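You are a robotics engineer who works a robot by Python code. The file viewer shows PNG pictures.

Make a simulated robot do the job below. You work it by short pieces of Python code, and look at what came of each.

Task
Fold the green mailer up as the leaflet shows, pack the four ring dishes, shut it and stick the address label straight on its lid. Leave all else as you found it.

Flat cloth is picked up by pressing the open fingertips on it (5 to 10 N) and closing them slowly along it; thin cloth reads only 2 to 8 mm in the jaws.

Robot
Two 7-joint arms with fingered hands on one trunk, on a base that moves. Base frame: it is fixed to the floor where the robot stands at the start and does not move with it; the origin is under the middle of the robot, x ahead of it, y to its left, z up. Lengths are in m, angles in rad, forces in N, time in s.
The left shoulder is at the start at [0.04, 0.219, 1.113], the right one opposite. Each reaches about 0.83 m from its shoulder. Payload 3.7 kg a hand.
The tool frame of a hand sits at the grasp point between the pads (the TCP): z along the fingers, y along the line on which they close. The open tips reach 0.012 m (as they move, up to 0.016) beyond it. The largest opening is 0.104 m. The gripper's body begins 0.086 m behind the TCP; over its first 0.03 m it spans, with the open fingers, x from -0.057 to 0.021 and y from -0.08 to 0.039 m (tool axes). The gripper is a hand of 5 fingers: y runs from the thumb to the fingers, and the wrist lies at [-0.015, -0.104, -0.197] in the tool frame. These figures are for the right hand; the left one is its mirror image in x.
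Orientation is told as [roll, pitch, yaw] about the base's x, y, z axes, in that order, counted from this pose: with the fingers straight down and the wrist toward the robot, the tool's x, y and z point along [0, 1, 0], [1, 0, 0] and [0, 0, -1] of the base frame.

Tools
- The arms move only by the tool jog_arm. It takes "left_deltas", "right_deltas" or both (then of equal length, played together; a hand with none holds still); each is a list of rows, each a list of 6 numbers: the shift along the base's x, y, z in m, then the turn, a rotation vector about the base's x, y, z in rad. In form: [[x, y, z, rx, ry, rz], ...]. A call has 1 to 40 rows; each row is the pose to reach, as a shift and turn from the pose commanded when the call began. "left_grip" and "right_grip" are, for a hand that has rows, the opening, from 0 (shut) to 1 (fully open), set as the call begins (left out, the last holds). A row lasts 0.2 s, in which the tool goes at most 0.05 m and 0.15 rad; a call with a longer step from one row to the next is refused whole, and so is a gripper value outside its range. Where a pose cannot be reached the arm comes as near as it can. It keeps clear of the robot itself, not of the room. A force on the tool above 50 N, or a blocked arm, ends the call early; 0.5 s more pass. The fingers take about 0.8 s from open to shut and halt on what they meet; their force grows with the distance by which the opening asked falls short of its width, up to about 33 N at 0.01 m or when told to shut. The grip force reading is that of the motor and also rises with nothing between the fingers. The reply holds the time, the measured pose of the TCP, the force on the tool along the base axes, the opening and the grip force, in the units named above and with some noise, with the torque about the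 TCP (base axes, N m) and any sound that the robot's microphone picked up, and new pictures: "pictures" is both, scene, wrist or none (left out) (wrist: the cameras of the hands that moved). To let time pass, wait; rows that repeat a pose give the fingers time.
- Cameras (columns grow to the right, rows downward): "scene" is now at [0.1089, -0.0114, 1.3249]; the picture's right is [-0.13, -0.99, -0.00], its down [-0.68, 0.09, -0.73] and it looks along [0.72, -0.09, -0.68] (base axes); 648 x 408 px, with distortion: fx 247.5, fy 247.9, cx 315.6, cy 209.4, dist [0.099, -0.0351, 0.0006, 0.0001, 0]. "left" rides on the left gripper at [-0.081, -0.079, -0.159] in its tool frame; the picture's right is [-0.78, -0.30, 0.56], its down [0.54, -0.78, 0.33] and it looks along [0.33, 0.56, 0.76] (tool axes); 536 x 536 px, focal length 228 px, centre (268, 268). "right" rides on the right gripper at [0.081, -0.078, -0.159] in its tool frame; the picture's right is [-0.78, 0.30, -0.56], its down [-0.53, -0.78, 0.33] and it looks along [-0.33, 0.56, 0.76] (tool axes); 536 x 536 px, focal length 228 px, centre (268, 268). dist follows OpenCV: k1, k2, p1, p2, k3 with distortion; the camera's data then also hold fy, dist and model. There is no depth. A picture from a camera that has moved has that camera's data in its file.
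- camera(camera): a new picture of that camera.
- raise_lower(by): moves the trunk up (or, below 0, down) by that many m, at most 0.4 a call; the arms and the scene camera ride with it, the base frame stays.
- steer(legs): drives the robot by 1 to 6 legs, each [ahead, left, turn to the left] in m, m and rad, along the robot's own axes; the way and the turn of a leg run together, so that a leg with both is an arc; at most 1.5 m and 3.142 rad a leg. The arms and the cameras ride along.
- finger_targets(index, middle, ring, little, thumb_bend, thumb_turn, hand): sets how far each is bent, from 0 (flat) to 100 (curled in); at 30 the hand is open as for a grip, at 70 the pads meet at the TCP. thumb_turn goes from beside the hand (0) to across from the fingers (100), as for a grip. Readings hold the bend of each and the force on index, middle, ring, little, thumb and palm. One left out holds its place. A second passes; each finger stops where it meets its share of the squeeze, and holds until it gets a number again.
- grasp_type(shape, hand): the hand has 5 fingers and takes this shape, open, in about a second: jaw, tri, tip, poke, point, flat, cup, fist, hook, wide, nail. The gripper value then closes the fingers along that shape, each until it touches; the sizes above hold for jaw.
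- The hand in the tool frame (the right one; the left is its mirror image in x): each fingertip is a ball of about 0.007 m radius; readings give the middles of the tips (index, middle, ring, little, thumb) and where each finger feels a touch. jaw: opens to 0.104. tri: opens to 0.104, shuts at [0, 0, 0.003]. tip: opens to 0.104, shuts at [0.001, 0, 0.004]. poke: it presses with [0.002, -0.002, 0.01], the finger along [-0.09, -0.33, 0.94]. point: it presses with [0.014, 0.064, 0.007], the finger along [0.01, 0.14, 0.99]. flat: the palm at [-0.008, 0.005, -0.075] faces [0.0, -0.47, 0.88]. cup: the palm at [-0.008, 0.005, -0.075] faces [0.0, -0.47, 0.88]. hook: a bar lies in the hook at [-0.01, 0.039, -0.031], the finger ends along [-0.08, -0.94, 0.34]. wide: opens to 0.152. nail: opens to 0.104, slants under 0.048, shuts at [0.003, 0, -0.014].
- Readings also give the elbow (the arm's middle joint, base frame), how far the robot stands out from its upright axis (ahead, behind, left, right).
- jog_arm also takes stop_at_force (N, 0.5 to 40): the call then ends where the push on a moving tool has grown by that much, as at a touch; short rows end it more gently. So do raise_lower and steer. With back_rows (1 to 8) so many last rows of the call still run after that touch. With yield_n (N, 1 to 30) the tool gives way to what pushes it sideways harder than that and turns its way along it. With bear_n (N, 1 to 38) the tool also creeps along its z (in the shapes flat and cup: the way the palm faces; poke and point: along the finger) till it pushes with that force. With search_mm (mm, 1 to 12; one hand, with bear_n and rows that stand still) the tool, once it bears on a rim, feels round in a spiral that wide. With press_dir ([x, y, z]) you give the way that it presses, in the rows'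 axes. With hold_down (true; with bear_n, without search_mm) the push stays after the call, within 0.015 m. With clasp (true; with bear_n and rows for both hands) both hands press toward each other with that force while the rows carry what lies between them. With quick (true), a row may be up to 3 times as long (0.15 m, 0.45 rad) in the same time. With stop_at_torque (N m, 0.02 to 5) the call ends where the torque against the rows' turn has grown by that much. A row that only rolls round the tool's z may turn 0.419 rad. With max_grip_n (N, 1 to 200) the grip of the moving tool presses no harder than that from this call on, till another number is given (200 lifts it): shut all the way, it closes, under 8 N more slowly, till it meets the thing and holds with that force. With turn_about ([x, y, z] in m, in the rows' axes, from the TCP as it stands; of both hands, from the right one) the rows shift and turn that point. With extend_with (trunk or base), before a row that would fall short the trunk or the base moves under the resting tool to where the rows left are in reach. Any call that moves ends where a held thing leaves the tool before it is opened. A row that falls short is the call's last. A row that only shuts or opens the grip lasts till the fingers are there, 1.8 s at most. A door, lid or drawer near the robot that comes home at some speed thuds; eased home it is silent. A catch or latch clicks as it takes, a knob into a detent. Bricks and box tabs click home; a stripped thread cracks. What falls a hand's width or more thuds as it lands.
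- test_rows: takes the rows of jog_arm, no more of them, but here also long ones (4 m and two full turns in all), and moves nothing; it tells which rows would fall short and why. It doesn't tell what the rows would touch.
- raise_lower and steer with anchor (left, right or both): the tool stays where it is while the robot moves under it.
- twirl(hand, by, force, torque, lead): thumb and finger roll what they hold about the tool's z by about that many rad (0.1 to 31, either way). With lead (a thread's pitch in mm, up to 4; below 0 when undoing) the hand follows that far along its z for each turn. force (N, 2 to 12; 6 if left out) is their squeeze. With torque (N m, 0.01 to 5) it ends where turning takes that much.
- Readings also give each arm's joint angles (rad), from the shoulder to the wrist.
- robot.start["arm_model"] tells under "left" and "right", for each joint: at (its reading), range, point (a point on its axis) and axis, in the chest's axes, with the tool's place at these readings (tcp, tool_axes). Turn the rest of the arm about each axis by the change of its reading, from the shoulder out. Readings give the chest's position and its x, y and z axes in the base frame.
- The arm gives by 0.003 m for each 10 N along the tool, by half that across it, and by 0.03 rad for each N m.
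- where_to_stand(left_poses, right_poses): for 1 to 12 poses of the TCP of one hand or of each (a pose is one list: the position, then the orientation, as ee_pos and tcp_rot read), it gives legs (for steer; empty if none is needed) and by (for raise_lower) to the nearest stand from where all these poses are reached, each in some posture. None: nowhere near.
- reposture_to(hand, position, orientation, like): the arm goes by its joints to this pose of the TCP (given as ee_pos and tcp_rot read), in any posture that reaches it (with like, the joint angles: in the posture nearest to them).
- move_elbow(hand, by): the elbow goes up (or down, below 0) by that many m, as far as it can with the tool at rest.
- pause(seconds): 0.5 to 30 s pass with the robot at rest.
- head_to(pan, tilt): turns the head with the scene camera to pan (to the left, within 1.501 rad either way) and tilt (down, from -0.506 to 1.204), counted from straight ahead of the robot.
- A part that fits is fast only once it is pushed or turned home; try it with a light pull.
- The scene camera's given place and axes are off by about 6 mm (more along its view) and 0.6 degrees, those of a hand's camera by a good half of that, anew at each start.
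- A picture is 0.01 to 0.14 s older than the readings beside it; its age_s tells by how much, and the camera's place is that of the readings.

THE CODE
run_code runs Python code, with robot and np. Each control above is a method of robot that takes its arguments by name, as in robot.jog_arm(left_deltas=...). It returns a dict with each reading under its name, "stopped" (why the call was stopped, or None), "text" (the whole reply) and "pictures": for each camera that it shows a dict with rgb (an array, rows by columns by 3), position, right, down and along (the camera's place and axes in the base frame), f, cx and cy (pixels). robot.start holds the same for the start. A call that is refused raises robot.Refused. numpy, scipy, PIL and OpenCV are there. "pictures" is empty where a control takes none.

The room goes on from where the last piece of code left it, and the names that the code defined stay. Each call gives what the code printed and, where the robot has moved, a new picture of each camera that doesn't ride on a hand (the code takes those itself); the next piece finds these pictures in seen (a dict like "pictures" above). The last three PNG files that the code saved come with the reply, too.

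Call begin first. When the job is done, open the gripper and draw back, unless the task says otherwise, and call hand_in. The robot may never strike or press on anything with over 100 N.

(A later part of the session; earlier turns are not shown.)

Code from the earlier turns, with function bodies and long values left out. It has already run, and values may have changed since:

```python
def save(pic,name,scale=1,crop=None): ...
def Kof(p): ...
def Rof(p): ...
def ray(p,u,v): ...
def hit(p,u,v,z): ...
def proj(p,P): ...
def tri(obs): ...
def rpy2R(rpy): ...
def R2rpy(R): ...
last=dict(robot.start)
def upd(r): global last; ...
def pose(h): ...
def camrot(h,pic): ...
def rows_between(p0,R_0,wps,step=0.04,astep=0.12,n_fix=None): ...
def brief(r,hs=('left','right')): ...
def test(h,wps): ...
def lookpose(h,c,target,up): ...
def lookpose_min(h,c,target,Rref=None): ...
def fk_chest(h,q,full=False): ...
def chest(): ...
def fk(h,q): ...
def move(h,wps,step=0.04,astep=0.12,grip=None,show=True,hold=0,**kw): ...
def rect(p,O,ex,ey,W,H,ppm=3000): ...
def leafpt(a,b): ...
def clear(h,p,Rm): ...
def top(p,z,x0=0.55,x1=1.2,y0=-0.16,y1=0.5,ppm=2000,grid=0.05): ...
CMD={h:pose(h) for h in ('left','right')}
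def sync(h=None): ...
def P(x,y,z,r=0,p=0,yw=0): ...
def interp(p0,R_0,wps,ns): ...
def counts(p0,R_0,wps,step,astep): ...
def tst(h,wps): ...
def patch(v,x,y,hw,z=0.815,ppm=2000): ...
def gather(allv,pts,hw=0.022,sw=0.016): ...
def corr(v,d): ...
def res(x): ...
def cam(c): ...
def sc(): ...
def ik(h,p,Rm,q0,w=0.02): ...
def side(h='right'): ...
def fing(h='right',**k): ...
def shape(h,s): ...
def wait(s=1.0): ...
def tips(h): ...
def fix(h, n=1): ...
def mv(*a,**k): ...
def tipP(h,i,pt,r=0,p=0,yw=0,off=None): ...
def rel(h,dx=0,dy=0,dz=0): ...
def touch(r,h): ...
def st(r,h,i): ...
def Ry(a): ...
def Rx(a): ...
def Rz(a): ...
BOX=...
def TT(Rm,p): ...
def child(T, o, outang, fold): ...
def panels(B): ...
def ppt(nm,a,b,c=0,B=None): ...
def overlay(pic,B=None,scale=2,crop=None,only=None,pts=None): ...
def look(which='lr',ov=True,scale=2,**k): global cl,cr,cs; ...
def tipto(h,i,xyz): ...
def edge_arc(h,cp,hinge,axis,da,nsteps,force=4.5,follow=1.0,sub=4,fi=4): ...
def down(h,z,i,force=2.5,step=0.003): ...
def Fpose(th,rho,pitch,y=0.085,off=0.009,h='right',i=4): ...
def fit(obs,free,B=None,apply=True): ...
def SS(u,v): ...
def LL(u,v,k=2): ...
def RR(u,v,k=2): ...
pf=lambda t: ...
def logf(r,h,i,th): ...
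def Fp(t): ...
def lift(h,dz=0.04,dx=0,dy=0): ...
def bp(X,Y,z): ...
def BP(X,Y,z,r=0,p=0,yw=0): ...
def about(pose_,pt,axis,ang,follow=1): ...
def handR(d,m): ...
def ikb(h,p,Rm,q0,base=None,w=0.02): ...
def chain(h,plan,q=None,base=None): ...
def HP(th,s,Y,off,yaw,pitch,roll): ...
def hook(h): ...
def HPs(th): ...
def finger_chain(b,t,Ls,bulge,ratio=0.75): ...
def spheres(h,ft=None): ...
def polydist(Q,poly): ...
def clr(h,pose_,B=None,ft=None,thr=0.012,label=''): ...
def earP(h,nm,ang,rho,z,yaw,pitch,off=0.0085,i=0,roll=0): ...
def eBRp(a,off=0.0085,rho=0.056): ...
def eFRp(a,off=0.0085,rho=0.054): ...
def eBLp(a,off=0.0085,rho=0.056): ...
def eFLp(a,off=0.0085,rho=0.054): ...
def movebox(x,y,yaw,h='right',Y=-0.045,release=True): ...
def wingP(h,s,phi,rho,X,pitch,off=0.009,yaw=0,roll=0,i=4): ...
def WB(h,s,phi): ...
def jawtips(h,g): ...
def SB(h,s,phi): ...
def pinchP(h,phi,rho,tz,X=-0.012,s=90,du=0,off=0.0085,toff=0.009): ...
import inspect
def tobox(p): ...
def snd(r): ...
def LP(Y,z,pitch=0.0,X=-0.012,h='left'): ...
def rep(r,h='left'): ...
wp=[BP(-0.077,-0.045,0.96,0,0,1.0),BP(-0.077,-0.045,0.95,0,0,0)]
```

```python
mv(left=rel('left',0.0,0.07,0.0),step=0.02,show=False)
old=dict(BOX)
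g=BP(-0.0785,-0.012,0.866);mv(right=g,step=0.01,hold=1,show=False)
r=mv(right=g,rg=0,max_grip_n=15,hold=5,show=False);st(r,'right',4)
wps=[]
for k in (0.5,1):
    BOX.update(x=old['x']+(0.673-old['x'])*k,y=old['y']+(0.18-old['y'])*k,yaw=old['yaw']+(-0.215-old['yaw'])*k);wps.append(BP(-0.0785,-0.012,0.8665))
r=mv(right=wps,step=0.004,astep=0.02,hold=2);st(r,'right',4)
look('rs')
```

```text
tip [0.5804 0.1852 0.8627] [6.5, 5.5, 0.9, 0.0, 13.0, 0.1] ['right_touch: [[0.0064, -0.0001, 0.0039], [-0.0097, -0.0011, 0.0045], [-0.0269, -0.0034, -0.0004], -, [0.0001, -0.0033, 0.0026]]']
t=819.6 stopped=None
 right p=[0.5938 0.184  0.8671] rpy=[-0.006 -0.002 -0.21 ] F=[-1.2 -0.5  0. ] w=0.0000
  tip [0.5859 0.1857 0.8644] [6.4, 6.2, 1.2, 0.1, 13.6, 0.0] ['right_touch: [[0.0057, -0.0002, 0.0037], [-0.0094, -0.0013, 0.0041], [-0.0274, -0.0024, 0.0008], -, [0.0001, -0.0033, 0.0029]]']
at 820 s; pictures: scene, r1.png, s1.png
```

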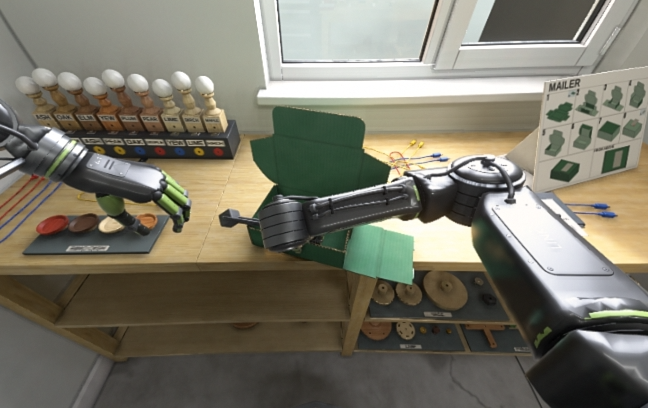

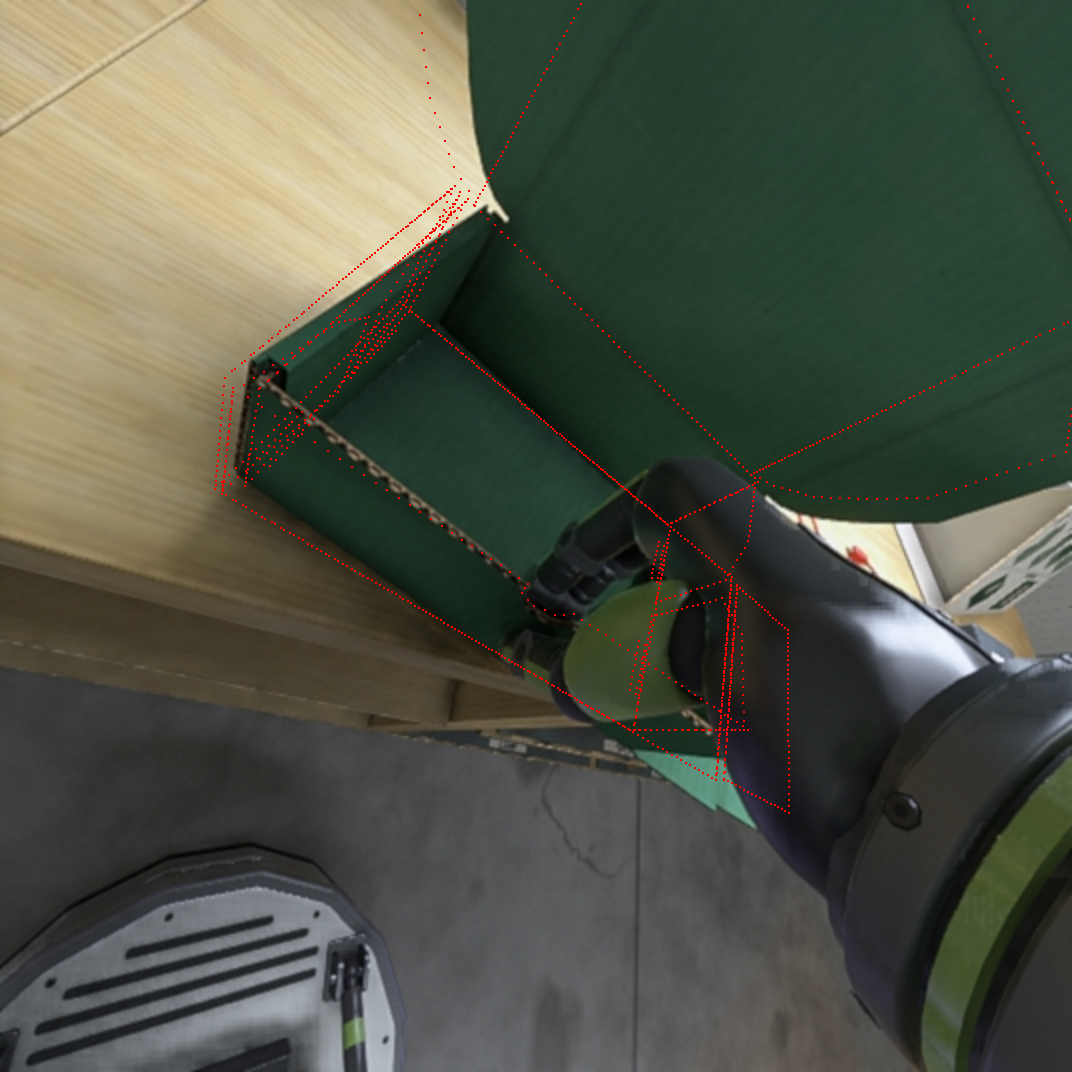

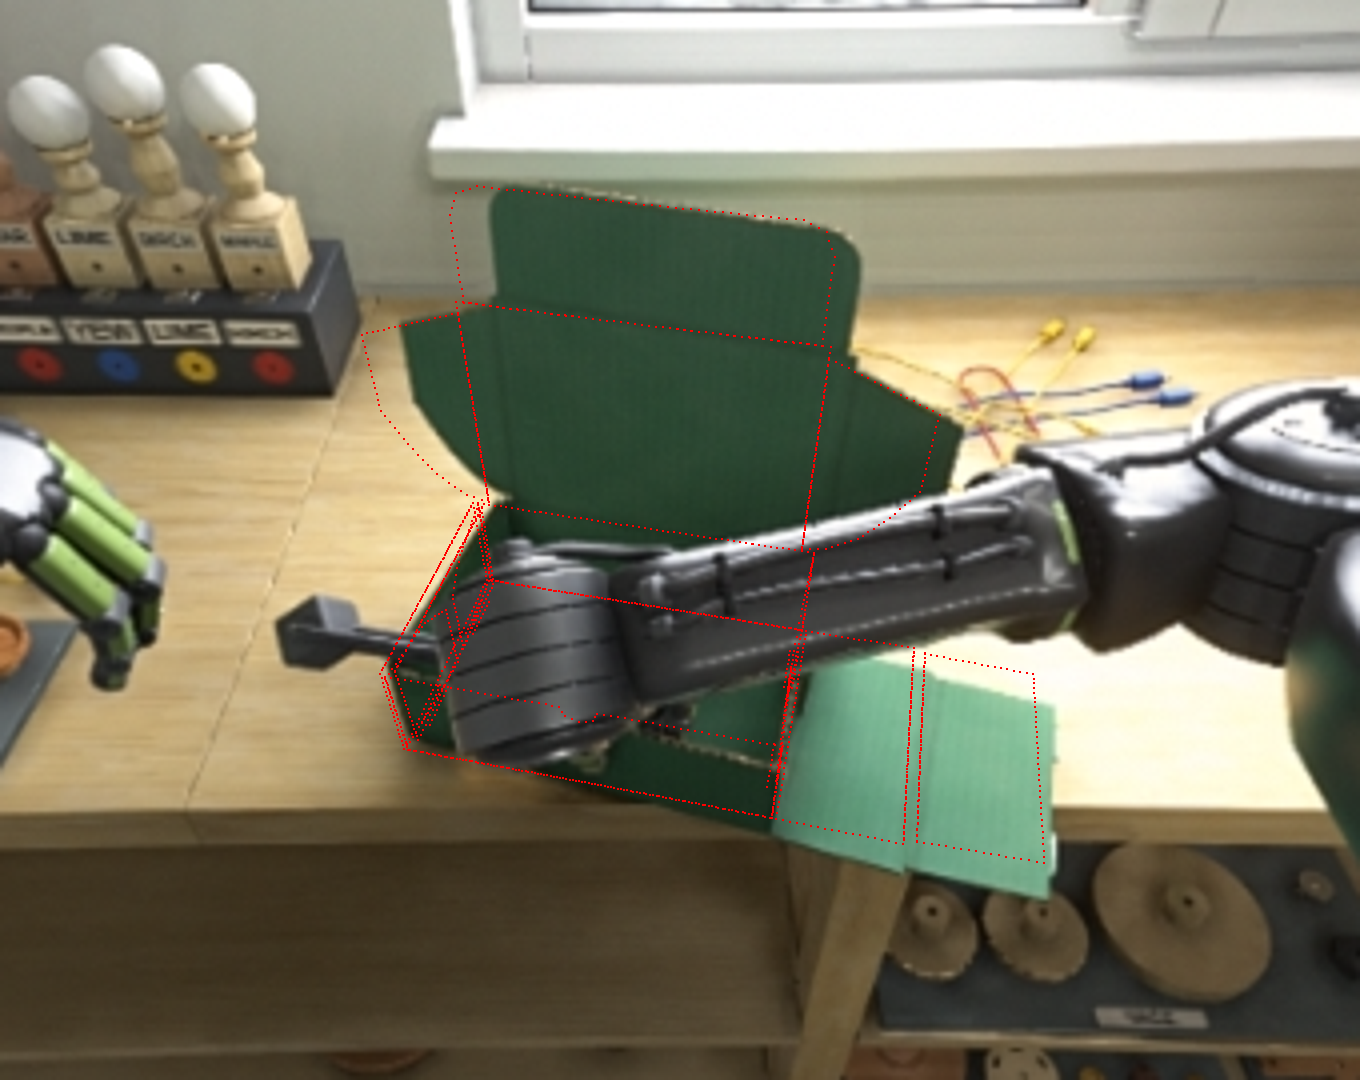

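```python
mv(right=wps[-1],rg=0.4,hold=4,show=False);mv(right=rel('right',0,0,0.09),step=0.015,show=False,max_grip_n=200)
mv(right=rel('right',-0.05,-0.2,0.03),step=0.03,show=False)
BOX.update(x=0.668,y=0.173,yaw=-0.29)
look('rs')
```

```text
>> ['right hand out of reach, approached as far as the arm can: row 7 (row 7: joint 4 at its end (1 is at the shoulder); short by 0.007 m and 0.0 rad)', ]
at 826 s; pictures: scene, r1.png, s1.png
```

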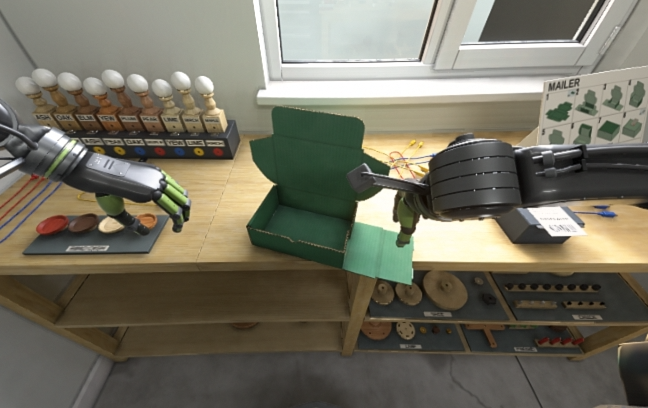

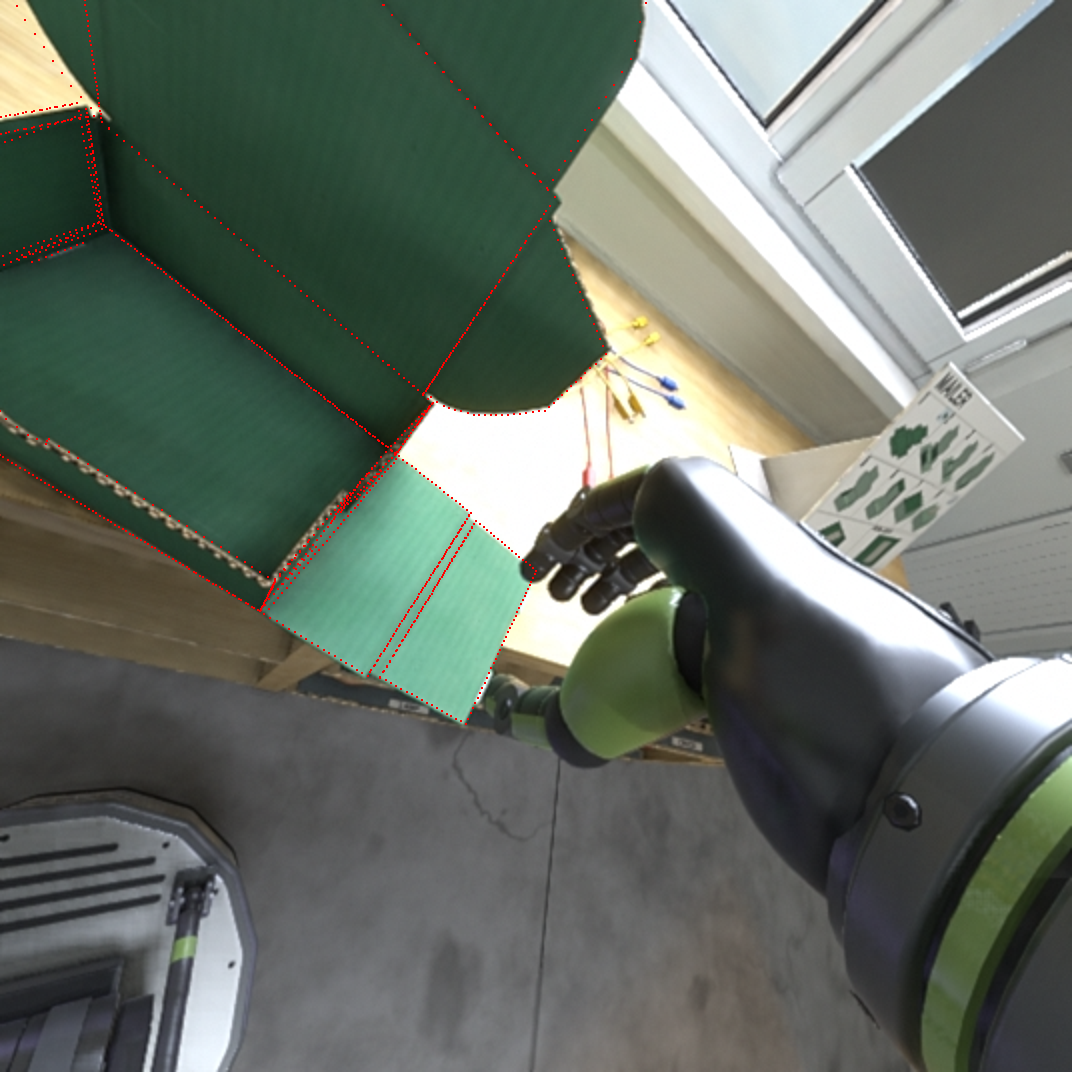

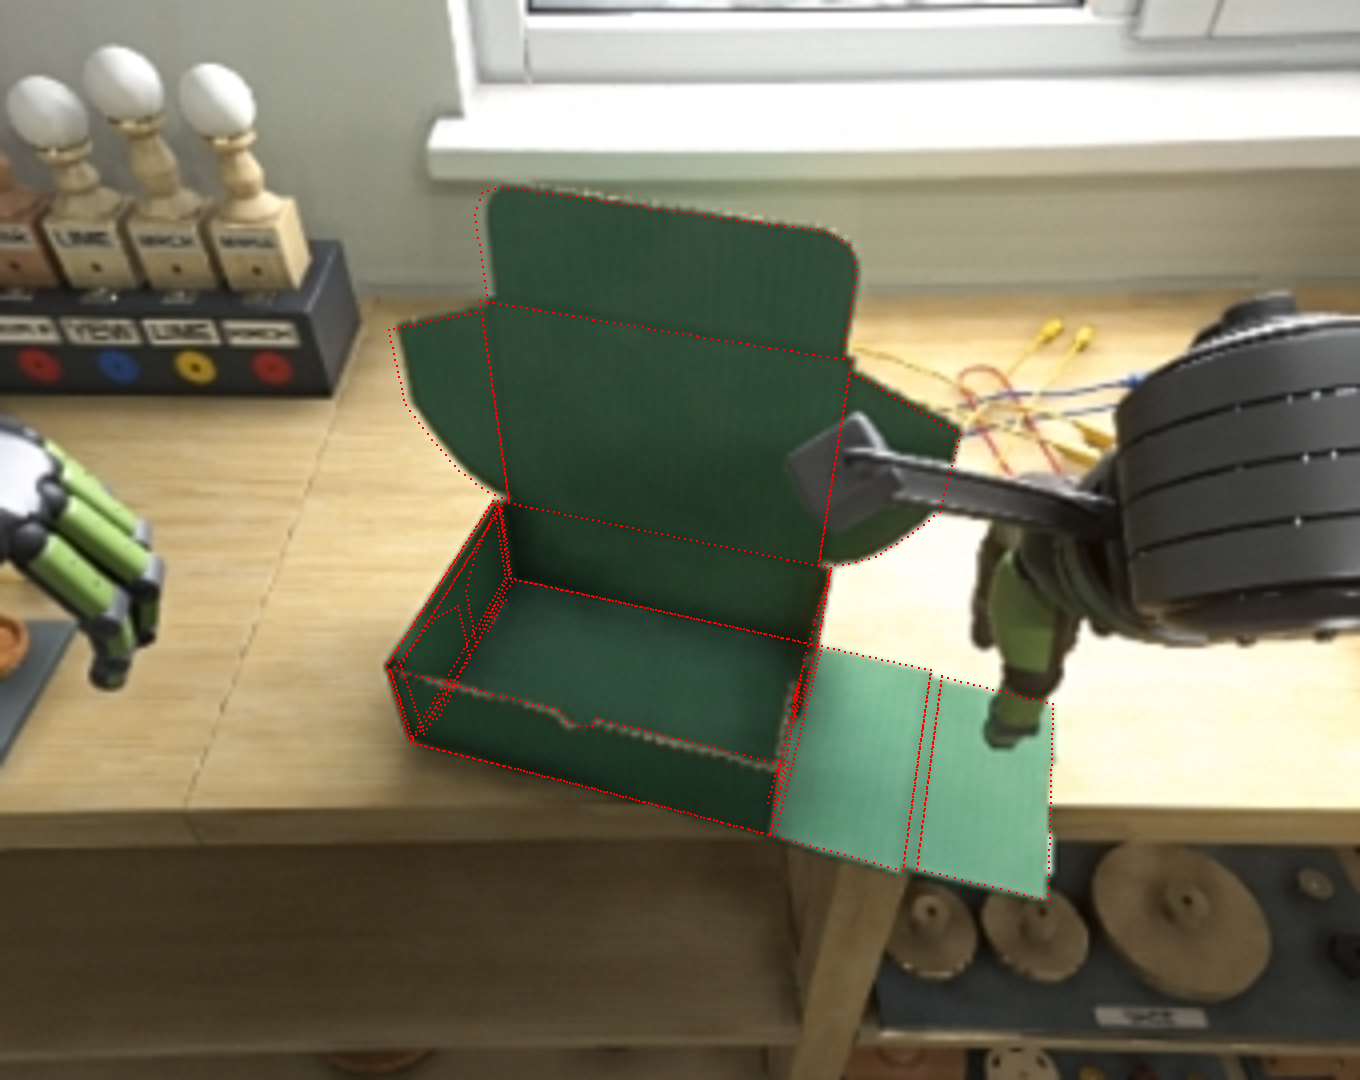

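```python
fit([SS(412,742)+('base',-0.077,0.118),SS(1047,900)+('bR',0.0705,-0.071),SS(1054,705)+('bR',0.0705,0.071),SS(771,835)+('base',-0.077,-0.118),RR(466,724)+('bR',0.0705,-0.071),RR(88,106)+('sL',0.074,-0.077),RR(263,610)+('base',-0.077,-0.118),SS(388,665)+('sL',0.074,0.077)],['x','y','yaw'])
r=upd(robot.steer(legs=[[0.0165,0.098,0],[0,0,-0.497]]));sync()
print([l for l in r['text'].split('\n') if l.startswith(('robot x','chest'))],r['stopped'])
r=upd(robot.head_to(pan=0.1,tilt=0.8))
print(pose('left'),pose('right'))
look('s')
```

```text
{'x': np.float64(0.6704), 'y': np.float64(0.1719), 'yaw': np.float64(-0.3018)} res [-0.  -1.3  0.1  0.3  0.3  0.1  0.8 -0.2 -0.7  0.2 -0.5 -1.   1.   0.9  0.2 -0.9]
['robot x, y, heading: [0.136, 0.245, -0.293]', 'chest position: [0.1396, 0.2437, 1.1322]', 'chest axes: [[0.9567, -0.2909, -0.0016], [0.2909, 0.9567, 0.0006], [0.0013, -0.001, 1.0]]'] None
(array([0.6168, 0.2894, 1.0008]), array([[ 0.9579, -0.287 , -0.0066],
       [-0.2871, -0.9576, -0.022 ],
       [-0.    ,  0.023 , -0.9997]])) (array([ 0.4198, -0.0835,  0.9864]), array([[ 0.6549,  0.7557, -0.0024],
       [ 0.7557, -0.6549, -0.0058],
       [-0.006 ,  0.002 , -1.    ]]))
at 829 s; pictures: scene, s1.png
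```

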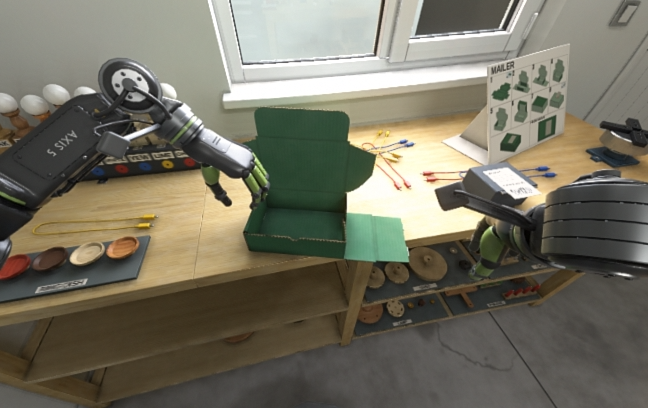

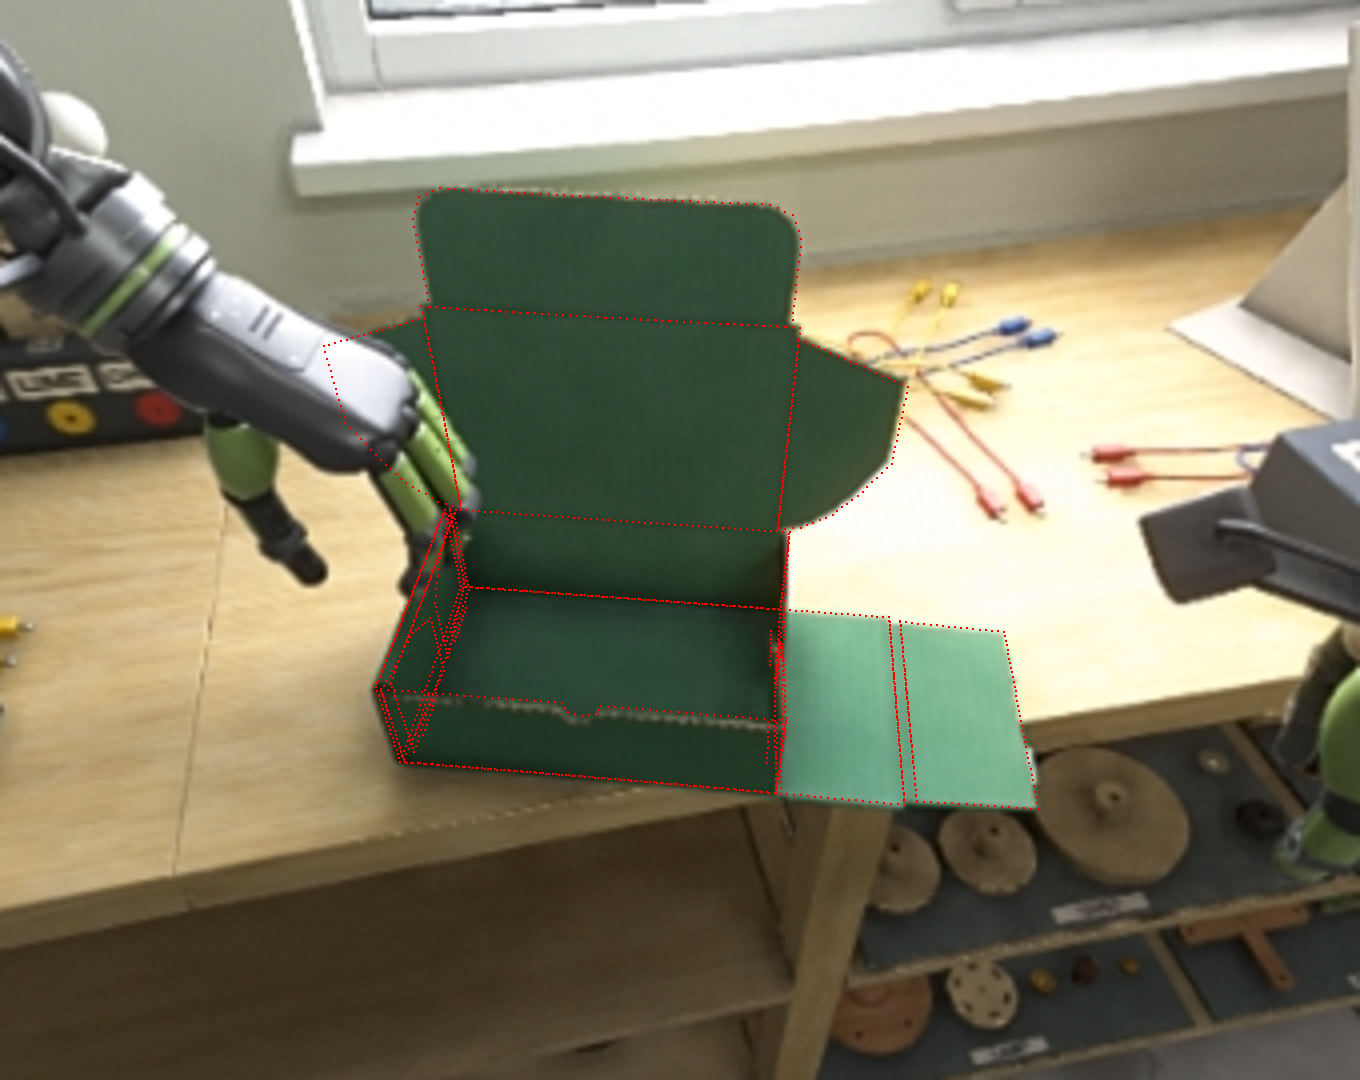

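```python
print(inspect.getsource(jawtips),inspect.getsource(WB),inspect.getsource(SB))
hold=BP(-0.012,0.036,0.834,0,-0.025,-np.pi/2)
clr('left',hold,ft=jawtips('left',0.75),label='hold')
tst('left',[BP(-0.02,0.036,0.96,0,-0.025,-np.pi/2),hold])
print(last['right_joint angles'])
r=mv(right=CMD['right'],rg=0.75,hold=4,show=False)
planR=[(0,0,0.052,-0.056),(15,6,0.052,-0.056),(30,12,0.052,-0.056),(45,18,0.052,-0.056),(60,24,0.052,-0.056),(75,30,0.052,-0.056),(88,38,0.052,-0.056),(90,55,0.052,-0.056),(90,75,0.052,-0.056),(90,94,0.052,-0.056)]
wr=[]
for s,ph,rho,X in planR:
    ps=wingP('right',s,ph,rho,X,-1.35);wr.append(ps)
    B=dict(BOX);B['sR']=s;B['aR']=B['bR']=ph/2
    clr('right',ps,B,label=str((s,ph)),thr=0.006)
pre=(wr[0][0]+Rz(BOX['yaw'])@np.array([-0.06,0,-0.012]),wr[0][1]);pre2=(wr[0][0]+np.array([0,0,-0.012]),wr[0][1])
clr('right',pre2,label='pre2')
print(pre)
tst('right',[(pre[0]+np.array([0,0,0.05]),pre[1]),pre]+wr)
```

```text
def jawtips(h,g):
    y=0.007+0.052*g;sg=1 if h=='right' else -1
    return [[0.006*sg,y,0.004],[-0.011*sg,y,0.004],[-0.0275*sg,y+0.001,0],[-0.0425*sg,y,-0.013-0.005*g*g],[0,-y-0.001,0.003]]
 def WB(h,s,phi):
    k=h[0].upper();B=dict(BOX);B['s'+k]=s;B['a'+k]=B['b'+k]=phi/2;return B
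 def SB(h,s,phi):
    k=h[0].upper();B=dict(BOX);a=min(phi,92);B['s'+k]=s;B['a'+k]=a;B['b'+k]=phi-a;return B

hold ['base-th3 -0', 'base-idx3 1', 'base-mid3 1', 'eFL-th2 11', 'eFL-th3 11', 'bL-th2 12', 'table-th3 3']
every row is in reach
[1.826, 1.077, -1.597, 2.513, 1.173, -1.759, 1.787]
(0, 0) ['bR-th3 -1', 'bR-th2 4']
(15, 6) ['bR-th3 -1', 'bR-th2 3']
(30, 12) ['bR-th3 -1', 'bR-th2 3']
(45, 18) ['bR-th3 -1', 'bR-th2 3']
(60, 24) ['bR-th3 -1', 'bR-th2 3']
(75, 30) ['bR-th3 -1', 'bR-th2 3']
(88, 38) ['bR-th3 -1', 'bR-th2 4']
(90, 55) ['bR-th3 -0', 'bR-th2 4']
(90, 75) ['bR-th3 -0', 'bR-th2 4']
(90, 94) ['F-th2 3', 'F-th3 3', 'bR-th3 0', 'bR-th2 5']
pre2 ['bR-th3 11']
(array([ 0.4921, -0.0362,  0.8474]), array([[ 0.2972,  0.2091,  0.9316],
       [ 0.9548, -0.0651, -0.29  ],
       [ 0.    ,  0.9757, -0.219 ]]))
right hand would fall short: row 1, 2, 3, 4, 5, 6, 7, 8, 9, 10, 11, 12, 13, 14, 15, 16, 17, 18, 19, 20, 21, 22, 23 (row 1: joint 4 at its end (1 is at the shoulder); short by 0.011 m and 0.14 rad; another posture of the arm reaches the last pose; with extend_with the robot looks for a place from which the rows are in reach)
at 831 s; pictures: scene
```

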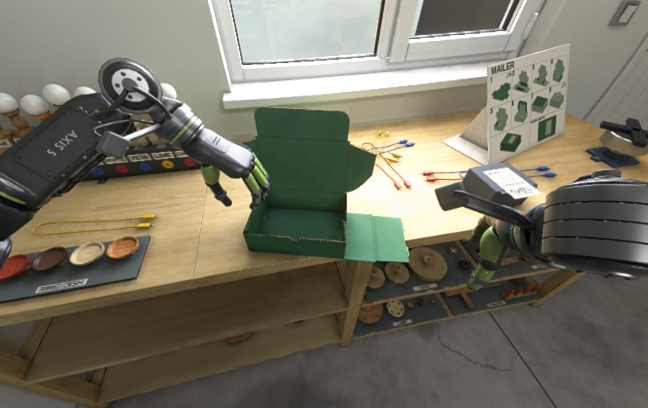

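```python
r=mv(left=[BP(-0.03,0.036,0.97,0,-0.025,-np.pi/2)],lg=0.75,step=0.02,hold=2,show=False);fix('left')
r=mv(left=[BP(-0.012,0.036,0.93,0,-0.025,-np.pi/2),BP(-0.012,0.036,0.845,0,-0.025,-np.pi/2)],step=0.012,hold=1)
down('left',0.822,4)
r=mv(left=CMD['left'],hold=8,bear_n=19,hold_down=True);st(r,'left',4)
y0=BOX['yaw']
way=[P(0.52,-0.09,0.98,0,-0.1,y0),P(0.58,-0.06,0.93,0,-0.6,y0),P(0.53,-0.045,0.91,0,-1.0,y0),(pre[0]+np.array([0,0,0.05]),pre[1]),pre]
tst('right',way)
tst('right',way+wr)
```

```text
t=837.1 stopped=None
 left p=[0.6689 0.2105 0.8453] rpy=[-0.001 -0.026 -1.872] F=[ 0.1  0.8 -0.1] w=0.0793
  tip [0.6842 0.2557 0.8307] [0.0, 0.1, 0.0, 0.0, 0.5, 0.1] ['left_touch: [-, -, -, -, [-0.0031, -0.0527, 0.0114]]']
t=840.9 stopped=None
 left p=[0.67   0.2082 0.8347] rpy=[ 0.006 -0.019 -1.869] F=[-1.4  2.9 19.4] w=0.0788
  tip [0.6846 0.2543 0.8307] [0.0, 6.3, 0.1, 0.0, 13.2, 0.1] ['left_touch: [-, [0.008, 0.0471, 0.0122], -, -, [-0.0039, -0.0538, 0.0099]]']
every row is in reach
every row is in reach
at 841 s; pictures: scene
```

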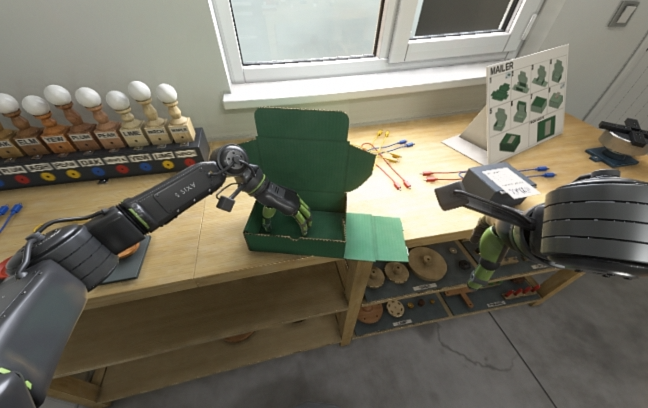

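```python
r=mv(right=way[:4],step=0.025,astep=0.1)
r=mv(right=way[4],step=0.015,hold=1);fix('right')
print(last['right_joint angles'],last['right_elbow'])
look('lrs',pts=[tips('right')[4]])
```

```text
t=845.5 stopped=None
 right p=[ 0.4924 -0.0355  0.8974] rpy=[ 0.009 -1.351 -0.314] F=[0.1 0.4 0. ] w=0.0760
t=846.8 stopped=None
 right p=[ 0.4908 -0.0352  0.8466] rpy=[ 0.012 -1.353 -0.314] F=[0.2 0.1 0.2] w=0.0760
[0.646, 0.78, -1.82, 1.913, -1.45, -1.717, 2.035] [0.1899, -0.2193, 0.9354]
at 848 s; pictures: scene, l1.png, r1.png, s1.png
```

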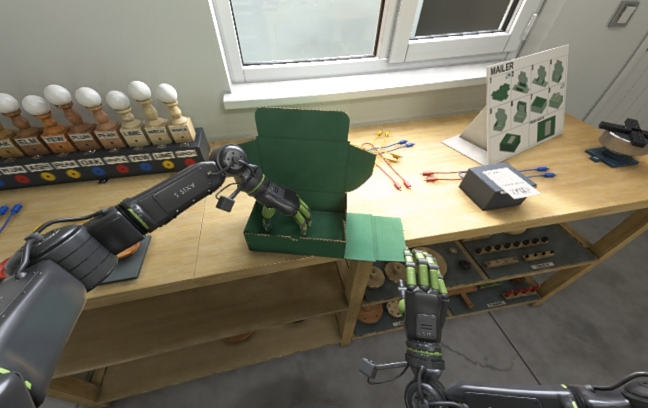

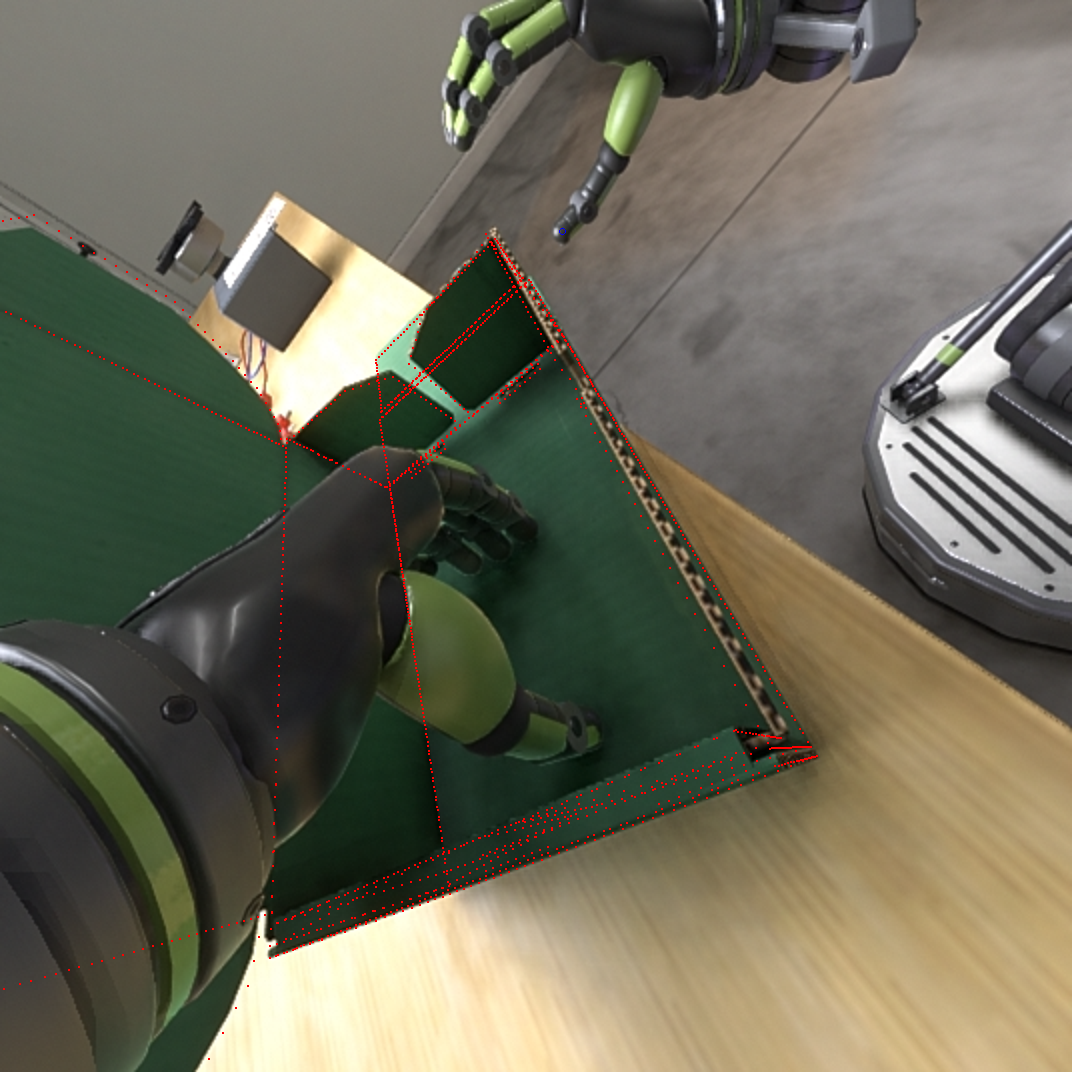

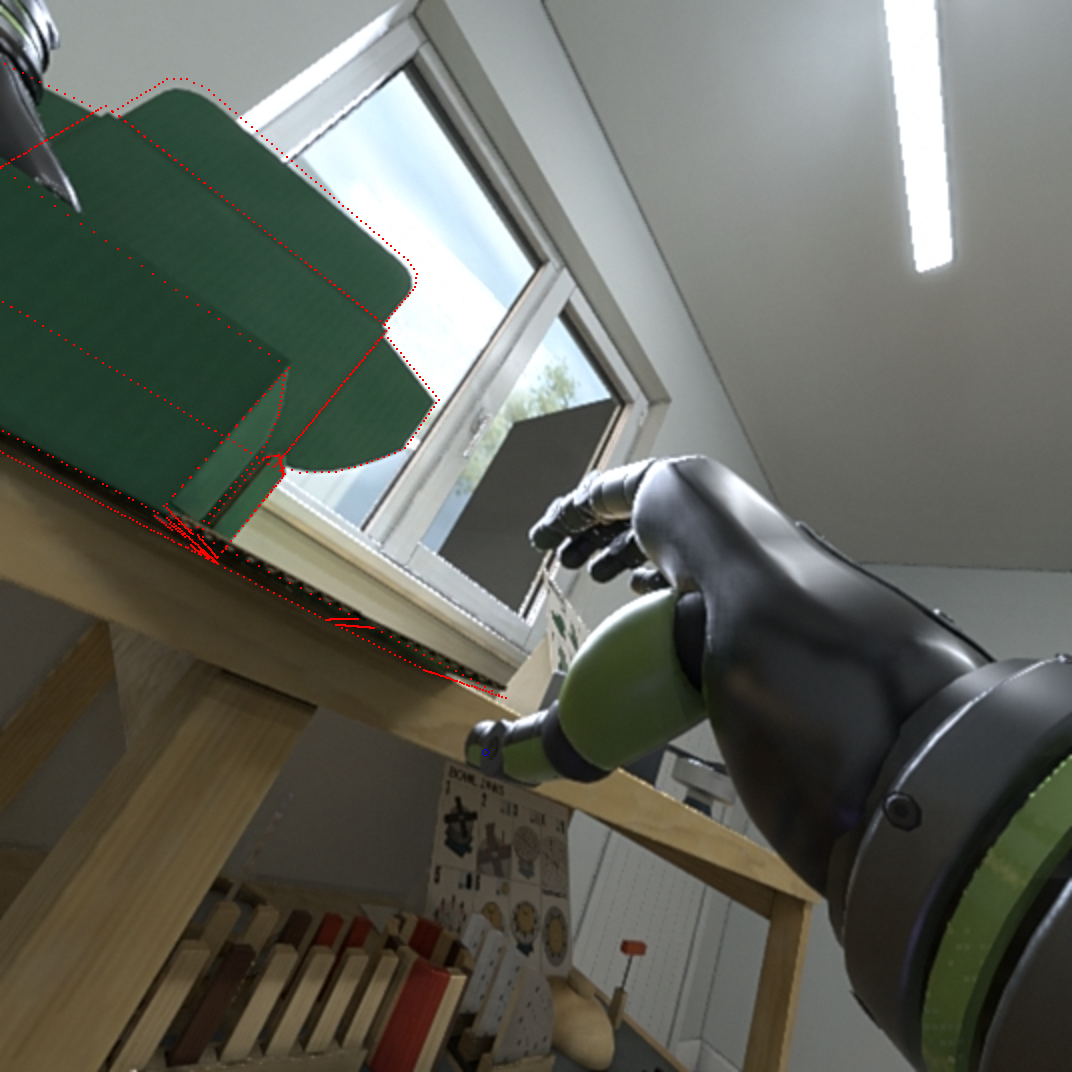

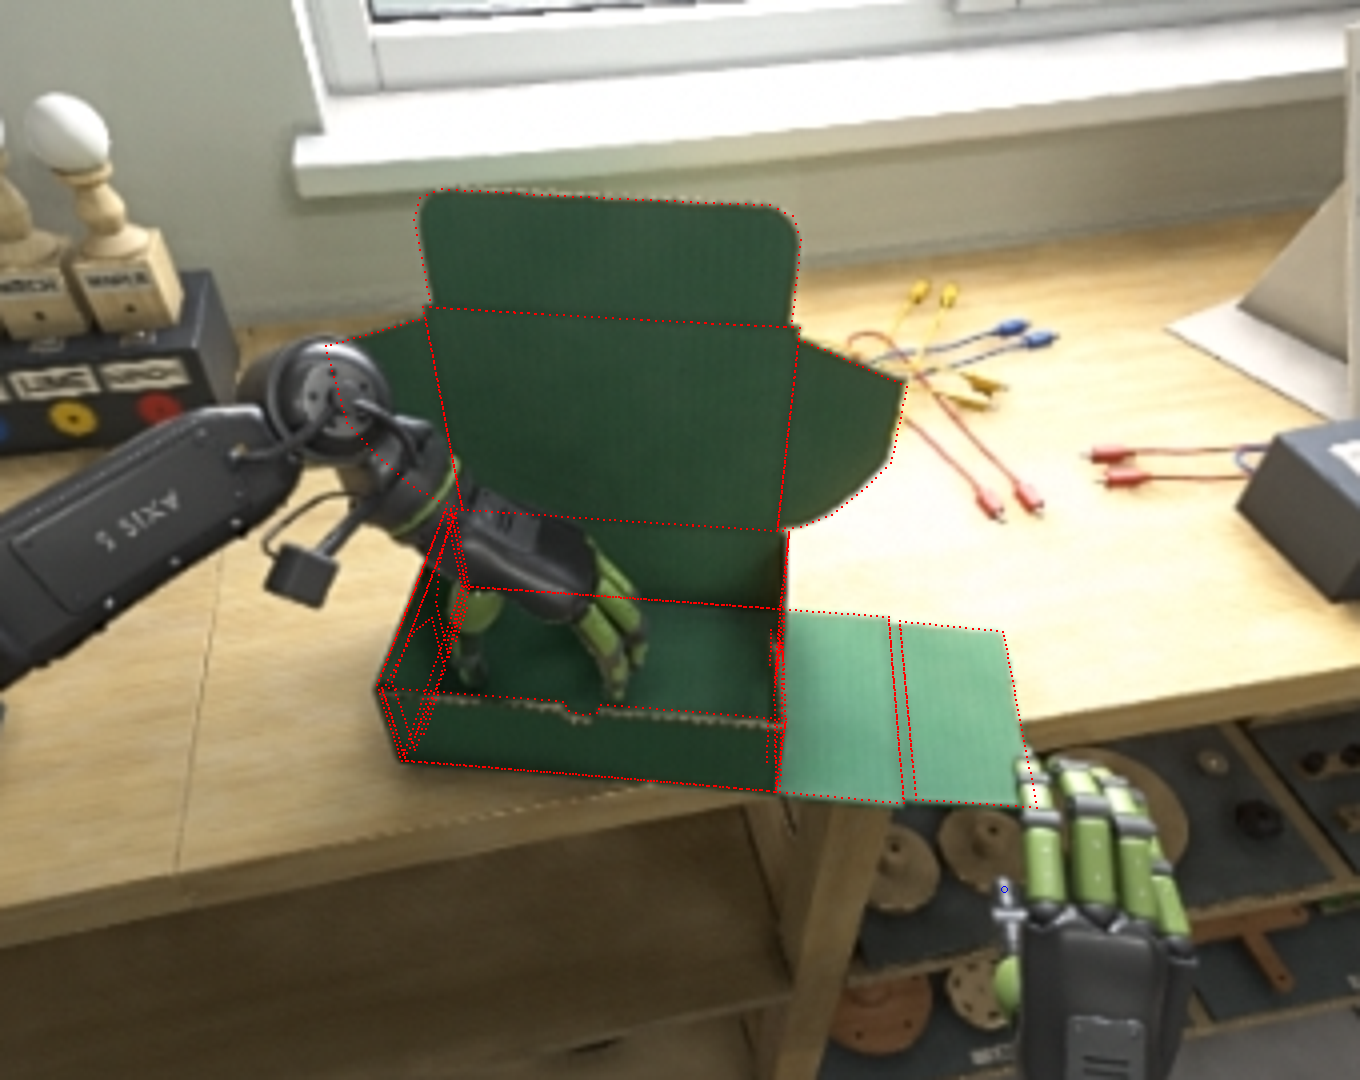

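```python
for ph in (80,94,110): clr('left',pose('left'),SB('right',90,ph),thr=0.025,label=str(ph))
r=mv(right=pre2,step=0.012,hold=1,show=False);st(r,'right',4)
for ps in wr[:4]:
    r=mv(right=ps,step=0.008,hold=2,show=False);st(r,'right',4);print('    ',r.get('right_mean force'),r.get('left_mean force'))
BOX.update(sR=45,aR=14,bR=4)
look('lrs')
```

```text
80 ['base-th3 0', 'base-idx3 2', 'base-mid3 2', 'eFL-th2 12', 'eFL-th3 13', 'eFL-th1 16', 'eBL-th2 19', 'eBL-th3 20', 'eBL-th1 24', 'sL-th2 21', 'sL-th3 21', 'sL-th1 23', 'aL-th1 16', 'aL-th2 19', 'bL-th2 13', 'bL-th3 14', 'bL-th1 16', 'bR-mid1 23', 'table-th3 4']
94 ['base-th3 0', 'base-idx3 2', 'base-mid3 2', 'eFL-th2 12', 'eFL-th3 13', 'eFL-th1 16', 'eBL-th2 19', 'eBL-th3 20', 'eBL-th1 24', 'sL-th2 21', 'sL-th3 21', 'sL-th1 23', 'aL-th1 16', 'aL-th2 19', 'bL-th2 13', 'bL-th3 14', 'bL-th1 16', 'bR-mid1 12', 'bR-mid2 12', 'bR-idx2 20', 'table-th3 4']
110 ['base-th3 0', 'base-idx3 2', 'base-mid3 2', 'eFL-th2 12', 'eFL-th3 13', 'eFL-th1 16', 'eBL-th2 19', 'eBL-th3 20', 'eBL-th1 24', 'sL-th2 21', 'sL-th3 21', 'sL-th1 23', 'aL-th1 16', 'aL-th2 19', 'bL-th2 13', 'bL-th3 14', 'bL-th1 16', 'bR-mid2 13', 'bR-mid1 14', 'bR-idx2 21', 'table-th3 4']
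  tip [ 0.5413 -0.052   0.7997] [0.0, 0.1, 0.0, 0.1, 0.0, 0.0] []
  tip [ 0.5423 -0.0529  0.8116] [0.0, 0.0, 0.1, 0.1, 0.1, 0.1] []
     [-0.11, 0.19, -0.33] [-1.68, 3.09, 19.92]
  tip [ 0.5428 -0.0499  0.8525] [0.1, 0.0, 0.0, 0.1, 1.1, 0.1] ['right_touch: [-, -, -, -, [0.0042, -0.0418, -0.0158]]']
     [-0.52, 0.35, -1.01] [-1.31, 2.62, 19.36]
  tip [ 0.5482 -0.0335  0.8904] [0.0, 0.0, 0.0, 0.1, 1.1, 0.0] ['right_touch: [-, -, -, -, [0.0051, -0.0438, -0.015]]']
     [-0.25, -0.17, -1.25] [-0.44, 2.98, 19.04]
  tip [ 0.5567 -0.0093  0.9235] [0.0, 0.1, 0.0, 0.0, 1.0, 0.0] ['right_touch: [-, -, -, -, [0.0062, -0.045, -0.0148]]']
     [-1.09, -0.14, -1.23] [0.31, 2.98, 19.52]
at 857 s; pictures: scene, l1.png, r1.png, s1.png
```

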